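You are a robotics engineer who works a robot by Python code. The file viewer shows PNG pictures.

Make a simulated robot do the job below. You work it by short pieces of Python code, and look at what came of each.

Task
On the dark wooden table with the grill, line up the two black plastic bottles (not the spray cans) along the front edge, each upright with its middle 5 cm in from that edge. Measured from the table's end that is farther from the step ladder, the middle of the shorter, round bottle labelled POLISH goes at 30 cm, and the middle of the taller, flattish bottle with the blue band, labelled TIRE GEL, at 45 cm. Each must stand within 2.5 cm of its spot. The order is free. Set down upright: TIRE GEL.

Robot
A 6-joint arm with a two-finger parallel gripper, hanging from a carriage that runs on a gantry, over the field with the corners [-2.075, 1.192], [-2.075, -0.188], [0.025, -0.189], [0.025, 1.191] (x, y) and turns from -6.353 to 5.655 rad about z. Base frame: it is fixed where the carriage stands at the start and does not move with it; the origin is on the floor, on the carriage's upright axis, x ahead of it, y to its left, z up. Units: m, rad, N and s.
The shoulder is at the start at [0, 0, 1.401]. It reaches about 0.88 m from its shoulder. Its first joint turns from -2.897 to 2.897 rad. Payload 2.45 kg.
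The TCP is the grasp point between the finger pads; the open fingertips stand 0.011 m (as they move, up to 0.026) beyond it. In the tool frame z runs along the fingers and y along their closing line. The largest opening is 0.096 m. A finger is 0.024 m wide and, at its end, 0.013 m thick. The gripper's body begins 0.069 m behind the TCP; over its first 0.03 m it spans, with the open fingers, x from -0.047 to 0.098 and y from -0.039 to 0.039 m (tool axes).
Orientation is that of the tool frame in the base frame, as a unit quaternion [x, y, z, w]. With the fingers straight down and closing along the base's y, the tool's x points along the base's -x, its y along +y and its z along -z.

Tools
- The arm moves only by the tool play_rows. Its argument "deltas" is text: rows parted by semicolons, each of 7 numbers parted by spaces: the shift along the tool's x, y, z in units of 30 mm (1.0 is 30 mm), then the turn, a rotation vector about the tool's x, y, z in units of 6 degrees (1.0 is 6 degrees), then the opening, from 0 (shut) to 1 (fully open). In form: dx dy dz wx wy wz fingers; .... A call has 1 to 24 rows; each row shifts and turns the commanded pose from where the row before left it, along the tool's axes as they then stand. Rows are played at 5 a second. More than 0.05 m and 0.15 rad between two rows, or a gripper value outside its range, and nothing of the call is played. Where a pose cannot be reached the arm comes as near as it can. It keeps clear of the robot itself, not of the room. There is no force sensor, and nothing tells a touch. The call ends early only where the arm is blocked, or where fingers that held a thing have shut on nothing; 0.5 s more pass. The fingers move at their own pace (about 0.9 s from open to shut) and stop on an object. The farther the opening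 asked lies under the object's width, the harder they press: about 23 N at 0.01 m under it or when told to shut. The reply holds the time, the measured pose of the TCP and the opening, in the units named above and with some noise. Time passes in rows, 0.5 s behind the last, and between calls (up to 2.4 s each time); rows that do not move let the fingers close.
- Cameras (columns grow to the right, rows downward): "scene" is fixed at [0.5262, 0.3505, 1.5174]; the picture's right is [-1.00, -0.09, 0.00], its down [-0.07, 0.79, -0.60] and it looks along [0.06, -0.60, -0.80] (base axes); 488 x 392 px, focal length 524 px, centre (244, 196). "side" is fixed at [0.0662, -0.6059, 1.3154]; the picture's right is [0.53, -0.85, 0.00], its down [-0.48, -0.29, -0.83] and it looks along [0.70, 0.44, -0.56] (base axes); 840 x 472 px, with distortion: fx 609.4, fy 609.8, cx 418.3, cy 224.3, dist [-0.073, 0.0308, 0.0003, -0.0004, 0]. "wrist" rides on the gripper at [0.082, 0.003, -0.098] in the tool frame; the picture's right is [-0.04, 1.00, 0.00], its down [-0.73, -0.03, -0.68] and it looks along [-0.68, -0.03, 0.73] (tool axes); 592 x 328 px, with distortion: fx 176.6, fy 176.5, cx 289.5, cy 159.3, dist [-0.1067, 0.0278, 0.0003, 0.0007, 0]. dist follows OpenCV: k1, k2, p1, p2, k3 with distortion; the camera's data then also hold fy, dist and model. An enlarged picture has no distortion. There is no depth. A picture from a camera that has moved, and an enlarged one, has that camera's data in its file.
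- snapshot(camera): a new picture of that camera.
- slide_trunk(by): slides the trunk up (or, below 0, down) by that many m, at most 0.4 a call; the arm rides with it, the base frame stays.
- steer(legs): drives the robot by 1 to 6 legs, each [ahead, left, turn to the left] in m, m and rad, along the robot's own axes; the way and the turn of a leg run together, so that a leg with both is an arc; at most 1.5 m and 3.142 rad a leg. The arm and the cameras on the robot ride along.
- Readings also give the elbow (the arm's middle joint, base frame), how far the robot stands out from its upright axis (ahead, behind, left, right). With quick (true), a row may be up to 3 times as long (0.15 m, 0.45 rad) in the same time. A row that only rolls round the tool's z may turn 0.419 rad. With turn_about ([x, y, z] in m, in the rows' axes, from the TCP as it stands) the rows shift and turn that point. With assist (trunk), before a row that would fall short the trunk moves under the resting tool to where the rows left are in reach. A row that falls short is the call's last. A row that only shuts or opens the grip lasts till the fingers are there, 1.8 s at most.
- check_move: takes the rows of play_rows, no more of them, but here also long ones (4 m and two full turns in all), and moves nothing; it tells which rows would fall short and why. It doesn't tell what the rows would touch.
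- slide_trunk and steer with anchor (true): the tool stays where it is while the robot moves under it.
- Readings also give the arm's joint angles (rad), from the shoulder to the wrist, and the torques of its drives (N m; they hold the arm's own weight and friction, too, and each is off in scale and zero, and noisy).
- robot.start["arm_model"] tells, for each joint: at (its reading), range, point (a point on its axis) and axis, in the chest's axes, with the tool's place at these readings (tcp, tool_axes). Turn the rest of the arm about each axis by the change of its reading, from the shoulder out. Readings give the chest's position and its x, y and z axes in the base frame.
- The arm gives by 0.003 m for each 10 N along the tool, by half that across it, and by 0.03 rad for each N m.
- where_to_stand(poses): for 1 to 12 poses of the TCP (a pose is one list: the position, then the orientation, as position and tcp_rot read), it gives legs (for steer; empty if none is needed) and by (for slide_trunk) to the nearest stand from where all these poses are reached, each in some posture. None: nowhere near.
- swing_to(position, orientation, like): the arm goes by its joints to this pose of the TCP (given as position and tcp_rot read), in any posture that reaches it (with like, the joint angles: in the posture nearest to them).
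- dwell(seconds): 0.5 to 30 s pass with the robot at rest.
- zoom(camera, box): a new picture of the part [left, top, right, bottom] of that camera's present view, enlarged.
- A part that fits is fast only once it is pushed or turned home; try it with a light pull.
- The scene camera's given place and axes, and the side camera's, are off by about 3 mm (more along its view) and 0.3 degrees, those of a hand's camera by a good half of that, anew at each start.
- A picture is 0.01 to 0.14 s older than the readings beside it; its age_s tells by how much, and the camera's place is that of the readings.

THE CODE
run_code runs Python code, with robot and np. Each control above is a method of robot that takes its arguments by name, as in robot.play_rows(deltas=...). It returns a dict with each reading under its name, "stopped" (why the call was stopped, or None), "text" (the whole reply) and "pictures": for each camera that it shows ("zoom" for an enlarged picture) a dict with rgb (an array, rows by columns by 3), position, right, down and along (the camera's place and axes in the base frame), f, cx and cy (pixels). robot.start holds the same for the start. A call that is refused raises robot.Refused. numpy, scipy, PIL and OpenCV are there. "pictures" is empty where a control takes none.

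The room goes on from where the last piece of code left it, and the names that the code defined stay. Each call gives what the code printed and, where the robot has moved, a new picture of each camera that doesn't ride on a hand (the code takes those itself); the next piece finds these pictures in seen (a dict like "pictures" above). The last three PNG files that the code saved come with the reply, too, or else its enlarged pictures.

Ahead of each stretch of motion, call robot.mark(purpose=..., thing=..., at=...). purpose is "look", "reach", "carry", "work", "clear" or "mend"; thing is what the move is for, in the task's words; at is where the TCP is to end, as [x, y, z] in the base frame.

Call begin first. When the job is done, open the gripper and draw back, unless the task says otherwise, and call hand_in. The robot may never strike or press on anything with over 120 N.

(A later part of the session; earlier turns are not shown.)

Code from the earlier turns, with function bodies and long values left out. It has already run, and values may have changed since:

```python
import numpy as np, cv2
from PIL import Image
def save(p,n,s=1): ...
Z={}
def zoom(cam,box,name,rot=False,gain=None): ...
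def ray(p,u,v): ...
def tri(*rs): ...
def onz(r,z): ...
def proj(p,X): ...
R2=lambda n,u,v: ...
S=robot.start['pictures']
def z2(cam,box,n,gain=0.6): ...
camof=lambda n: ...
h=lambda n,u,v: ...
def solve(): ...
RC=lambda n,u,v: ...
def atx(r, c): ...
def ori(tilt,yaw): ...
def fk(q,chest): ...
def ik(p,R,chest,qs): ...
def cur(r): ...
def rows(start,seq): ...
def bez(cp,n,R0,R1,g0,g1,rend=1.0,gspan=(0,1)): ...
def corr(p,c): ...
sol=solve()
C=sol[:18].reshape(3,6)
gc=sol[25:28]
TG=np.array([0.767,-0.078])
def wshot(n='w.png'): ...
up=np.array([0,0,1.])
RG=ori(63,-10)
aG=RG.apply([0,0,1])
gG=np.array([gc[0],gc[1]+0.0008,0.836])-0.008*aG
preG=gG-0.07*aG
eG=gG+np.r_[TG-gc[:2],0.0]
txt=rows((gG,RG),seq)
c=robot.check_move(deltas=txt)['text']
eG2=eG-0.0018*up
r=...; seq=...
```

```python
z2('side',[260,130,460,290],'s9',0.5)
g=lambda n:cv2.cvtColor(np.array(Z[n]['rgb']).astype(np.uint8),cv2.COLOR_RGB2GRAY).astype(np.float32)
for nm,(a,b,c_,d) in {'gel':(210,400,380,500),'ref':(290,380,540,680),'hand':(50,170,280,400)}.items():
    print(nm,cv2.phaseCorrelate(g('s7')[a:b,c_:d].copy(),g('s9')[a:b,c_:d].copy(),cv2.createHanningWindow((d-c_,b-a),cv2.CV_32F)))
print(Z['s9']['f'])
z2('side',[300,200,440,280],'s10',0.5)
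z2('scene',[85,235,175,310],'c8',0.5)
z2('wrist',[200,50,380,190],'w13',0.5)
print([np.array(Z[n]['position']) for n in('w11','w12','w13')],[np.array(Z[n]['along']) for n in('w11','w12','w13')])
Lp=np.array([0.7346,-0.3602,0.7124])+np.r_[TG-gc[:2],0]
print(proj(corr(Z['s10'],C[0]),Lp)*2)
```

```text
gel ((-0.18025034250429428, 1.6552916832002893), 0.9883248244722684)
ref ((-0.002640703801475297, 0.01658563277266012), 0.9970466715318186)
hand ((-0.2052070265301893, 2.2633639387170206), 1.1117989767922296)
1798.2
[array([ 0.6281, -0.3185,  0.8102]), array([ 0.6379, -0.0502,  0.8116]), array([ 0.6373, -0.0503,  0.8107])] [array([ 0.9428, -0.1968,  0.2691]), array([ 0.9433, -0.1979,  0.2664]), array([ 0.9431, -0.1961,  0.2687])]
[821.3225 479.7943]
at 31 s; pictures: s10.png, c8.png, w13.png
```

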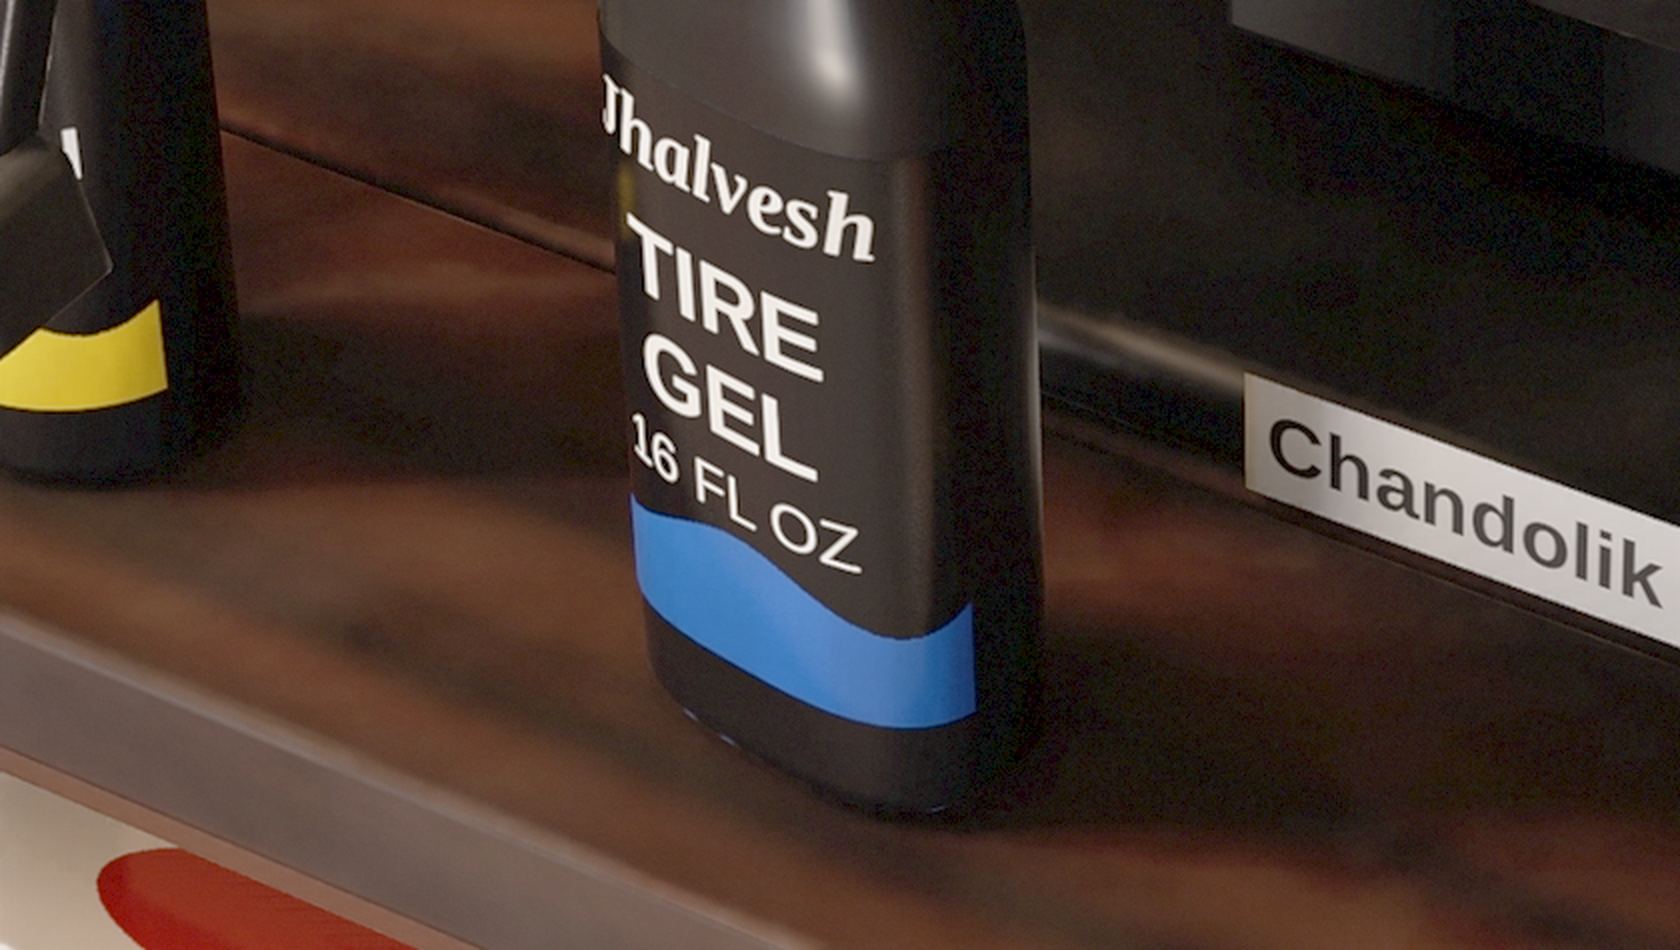

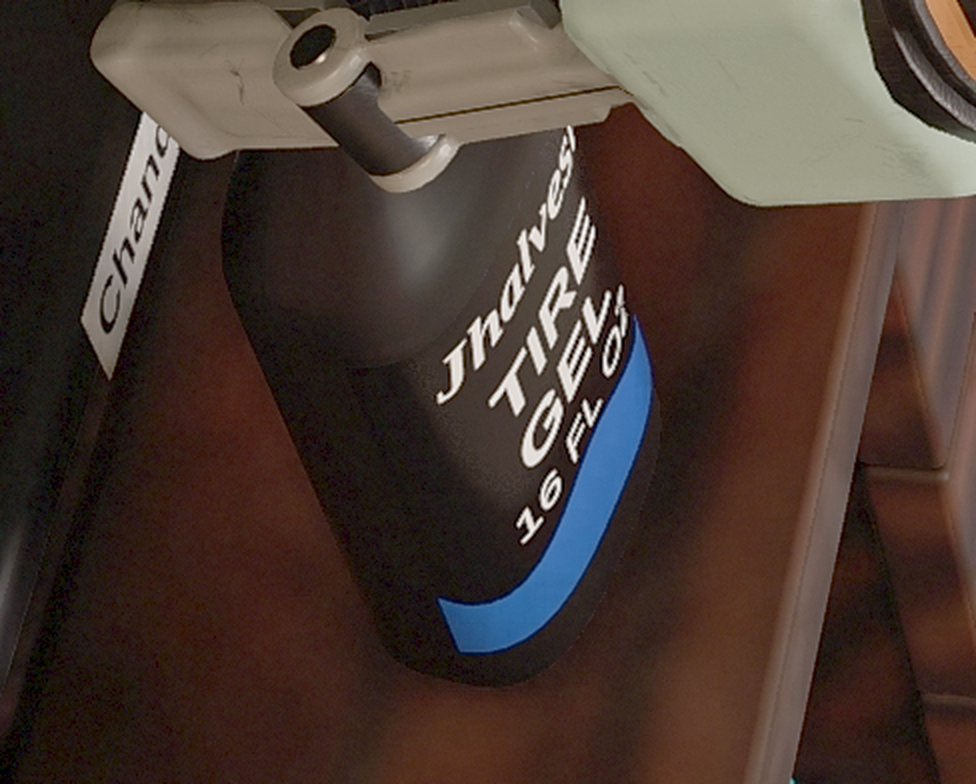

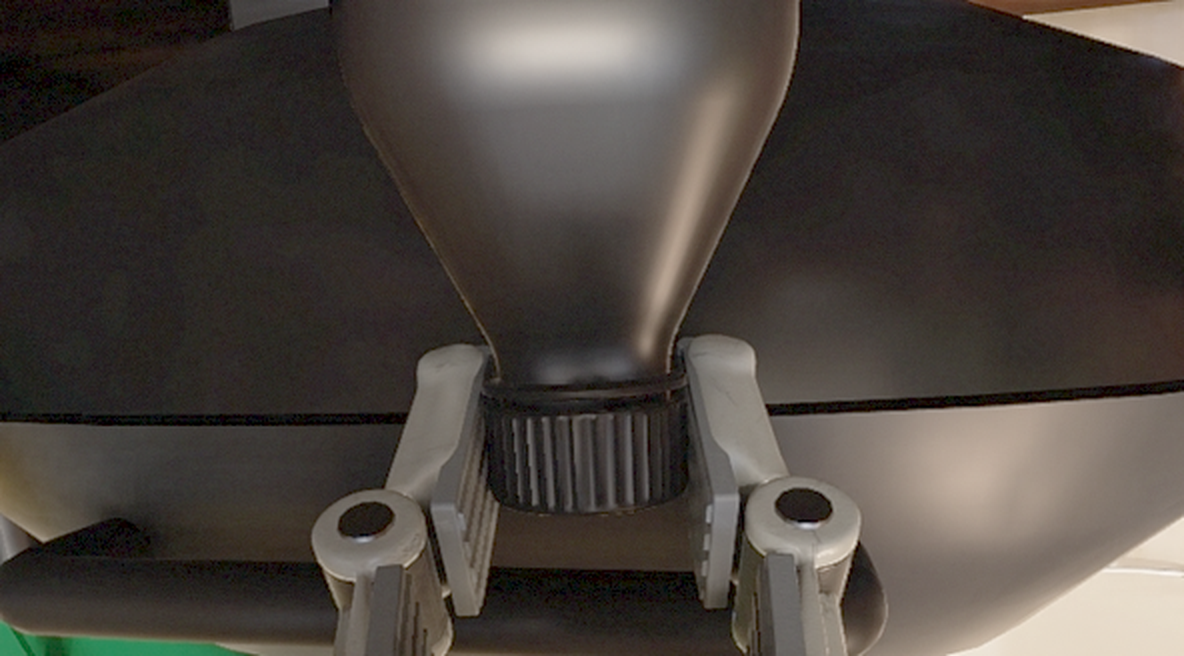

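```python
eG3=eG2-0.001*up
robot.mark(purpose='carry',thing='TIRE GEL bottle',at=eG3.tolist())
r=robot.play_rows(deltas=rows((eG2,RG),[(eG3,RG,.2)]));print(r['position'],r['joint torques'])
out=eG3-0.16*aG
robot.mark(purpose='clear',thing='TIRE GEL bottle',at=out.tolist())
seq=[(eG3,RG,.7)]+bez([eG3,out],9,RG,RG,.7,1.0,gspan=(0,.6))
r=robot.play_rows(deltas=rows((eG3,RG),seq));print(r['text'])
z2('side',[170,130,460,290],'s8',0.5)
z2('scene',[40,200,210,392],'c7',0.5)
w=wshot()
```

```text
[0.7605, -0.0773, 0.8375] [-1.47, 20.5, 1.17, 8.62, -0.37, 1.83, -0.18]
time_s: 33.7
position: [0.6192, -0.0516, 0.9087]
tcp_rot: [0.074, 0.851, -0.043, 0.518]
gripper_width: 0.096
joint angles: [-0.199, 0.497, 0.0, 2.009, -0.328, -1.445, 0.222]
joint torques: [-1.02, 15.03, 1.43, 5.86, -0.28, 1.33, -0.15]
elbow: [0.2203, -0.0592, 0.7868]
joints allow a turn about the tool's z of: [2.793, -3.142]
trunk travel left (down, up): [-0.035, 0.567]
robot x, y, heading: [0.0212, -0.0983, -0.005]
stands out: [0.622, 0.094, 0.129, 0.11]
chest position: [0.0238, -0.1002, 1.0815]
chest axes: [[1.0, 0.0, -0.0001], [0.0, 1.0, 0.0], [0.0001, 0.0, 1.0]]
at 34 s; pictures: scene, side, s8.png, c7.png, w.png
```

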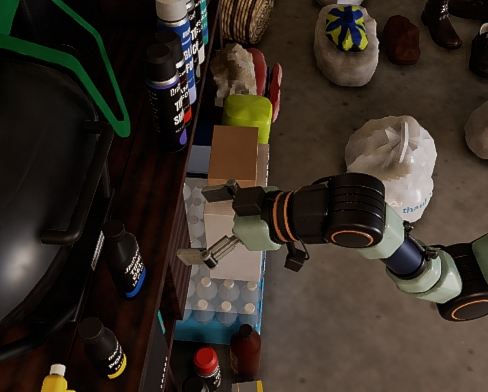

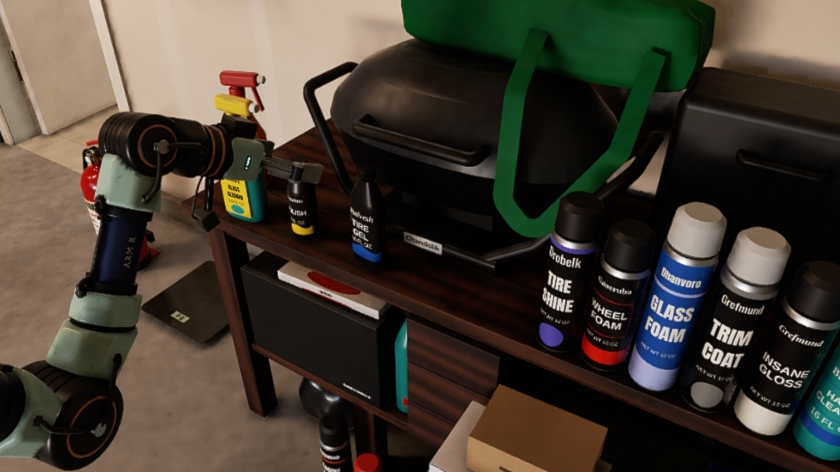

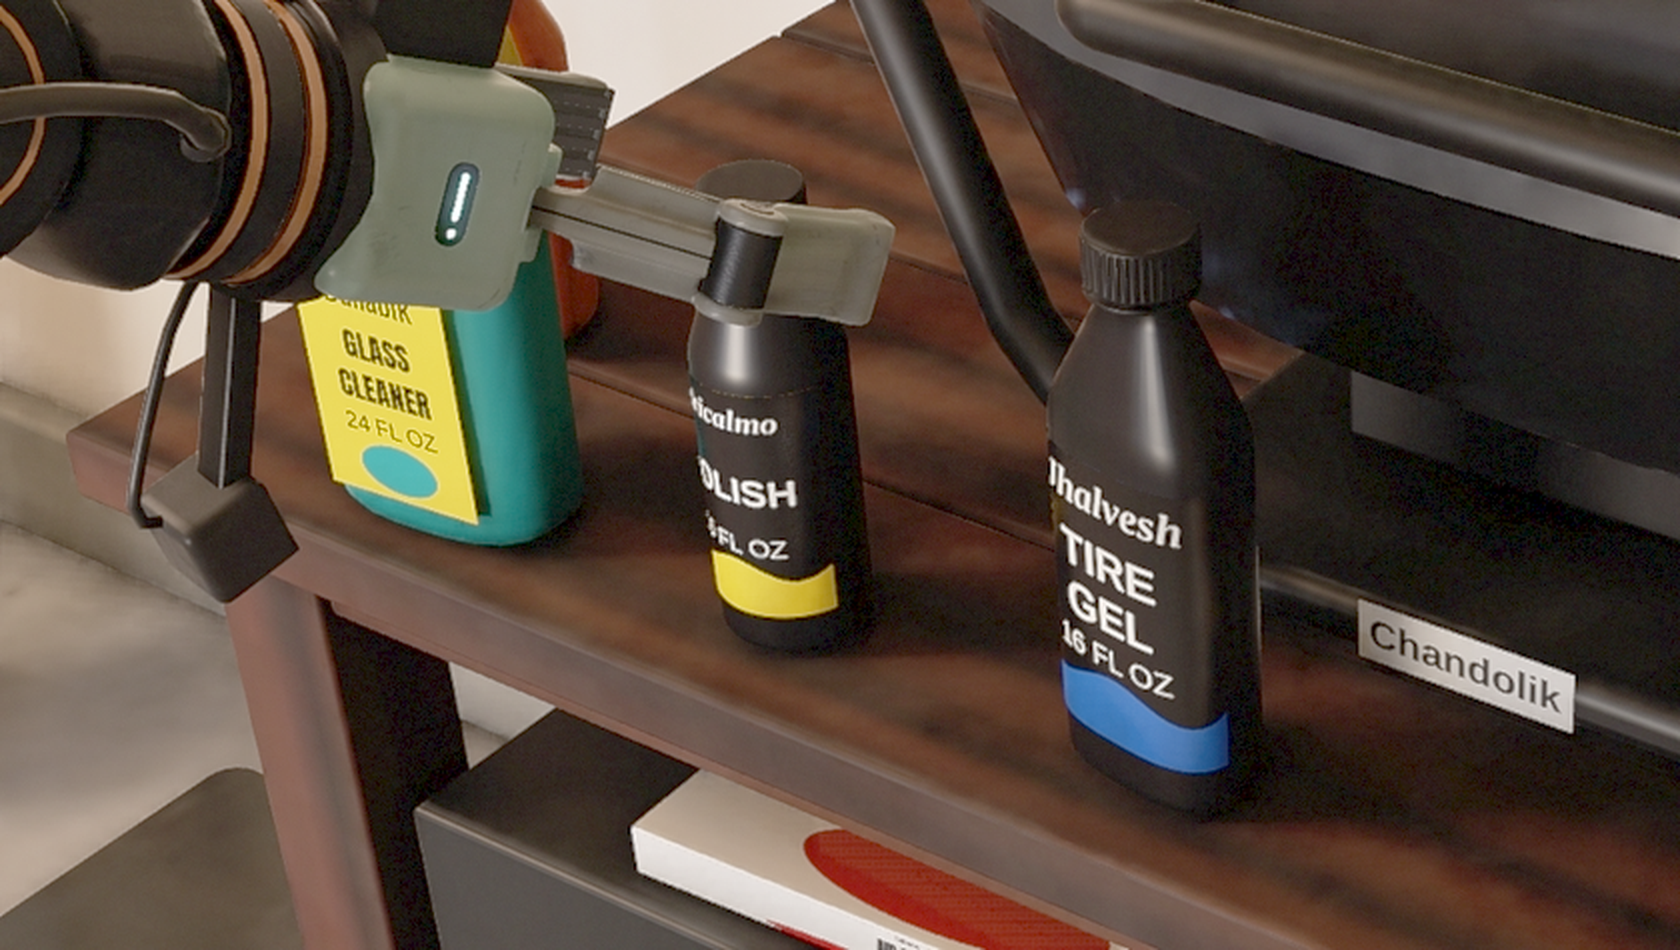

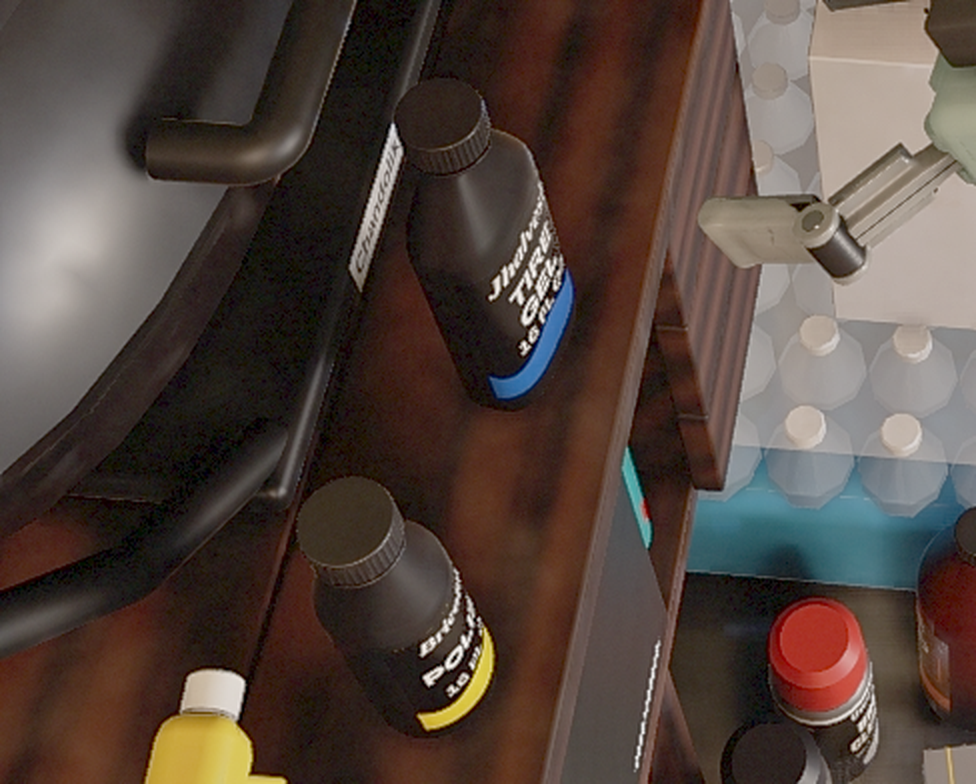

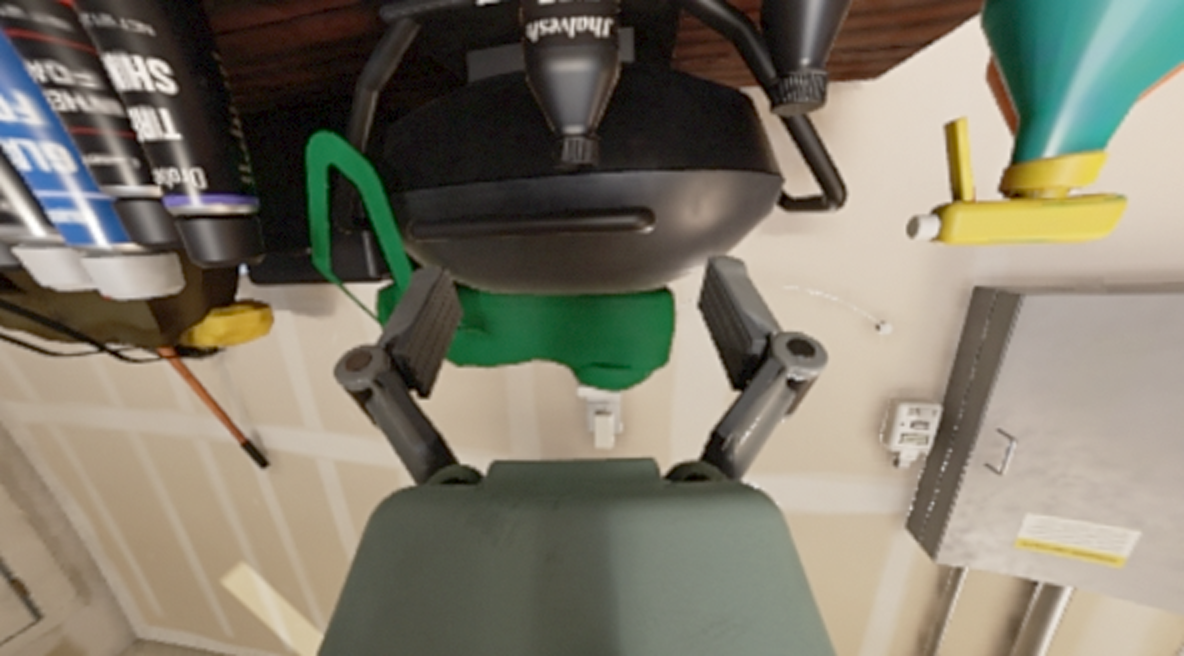

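```python
xe,k,zt,ye=sol[18:22]
for n,a,b in [('POLISH',(750,184),(347,521)),('GEL',(1140,228),(439,115))]:
    X,e=tri(RC('s8',*a),RC('c7',*b));print(n,X,e,'in',X[0]-xe-k*X[1],'along',ye-X[1])
now=robot.snapshot(camera='side')['pictures']['side']['rgb']
d=np.abs(np.array(now).astype(int)-np.array(S['side']['rgb']).astype(int));Image.fromarray(np.clip(d*3,0,255).astype(np.uint8)).save('d.png')
```

```text
POLISH [0.7677 0.0723 0.8115] [0.0007, 0.0007] in 0.05072364907439759 along 0.298929784468559
GEL [ 0.7658 -0.078   0.8409] [0.0003, 0.0003] in 0.04917248163573112 along 0.449229784468559
at 34 s; pictures: d.png
```

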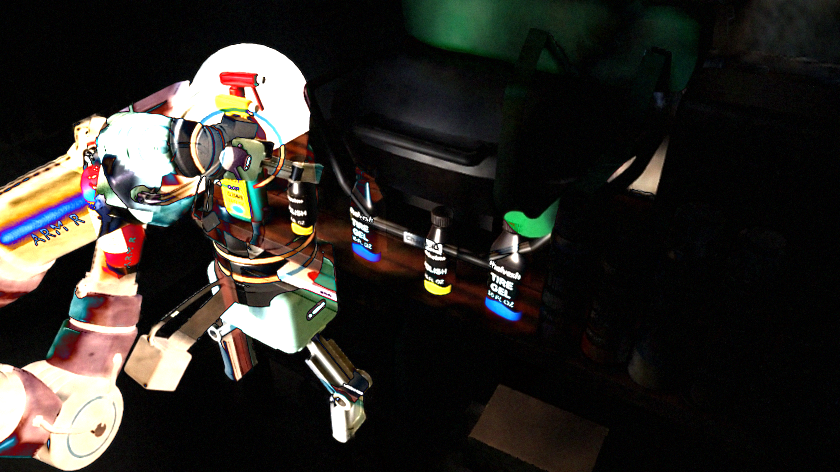

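Request:
hand_in()

```text
Handed in.
```

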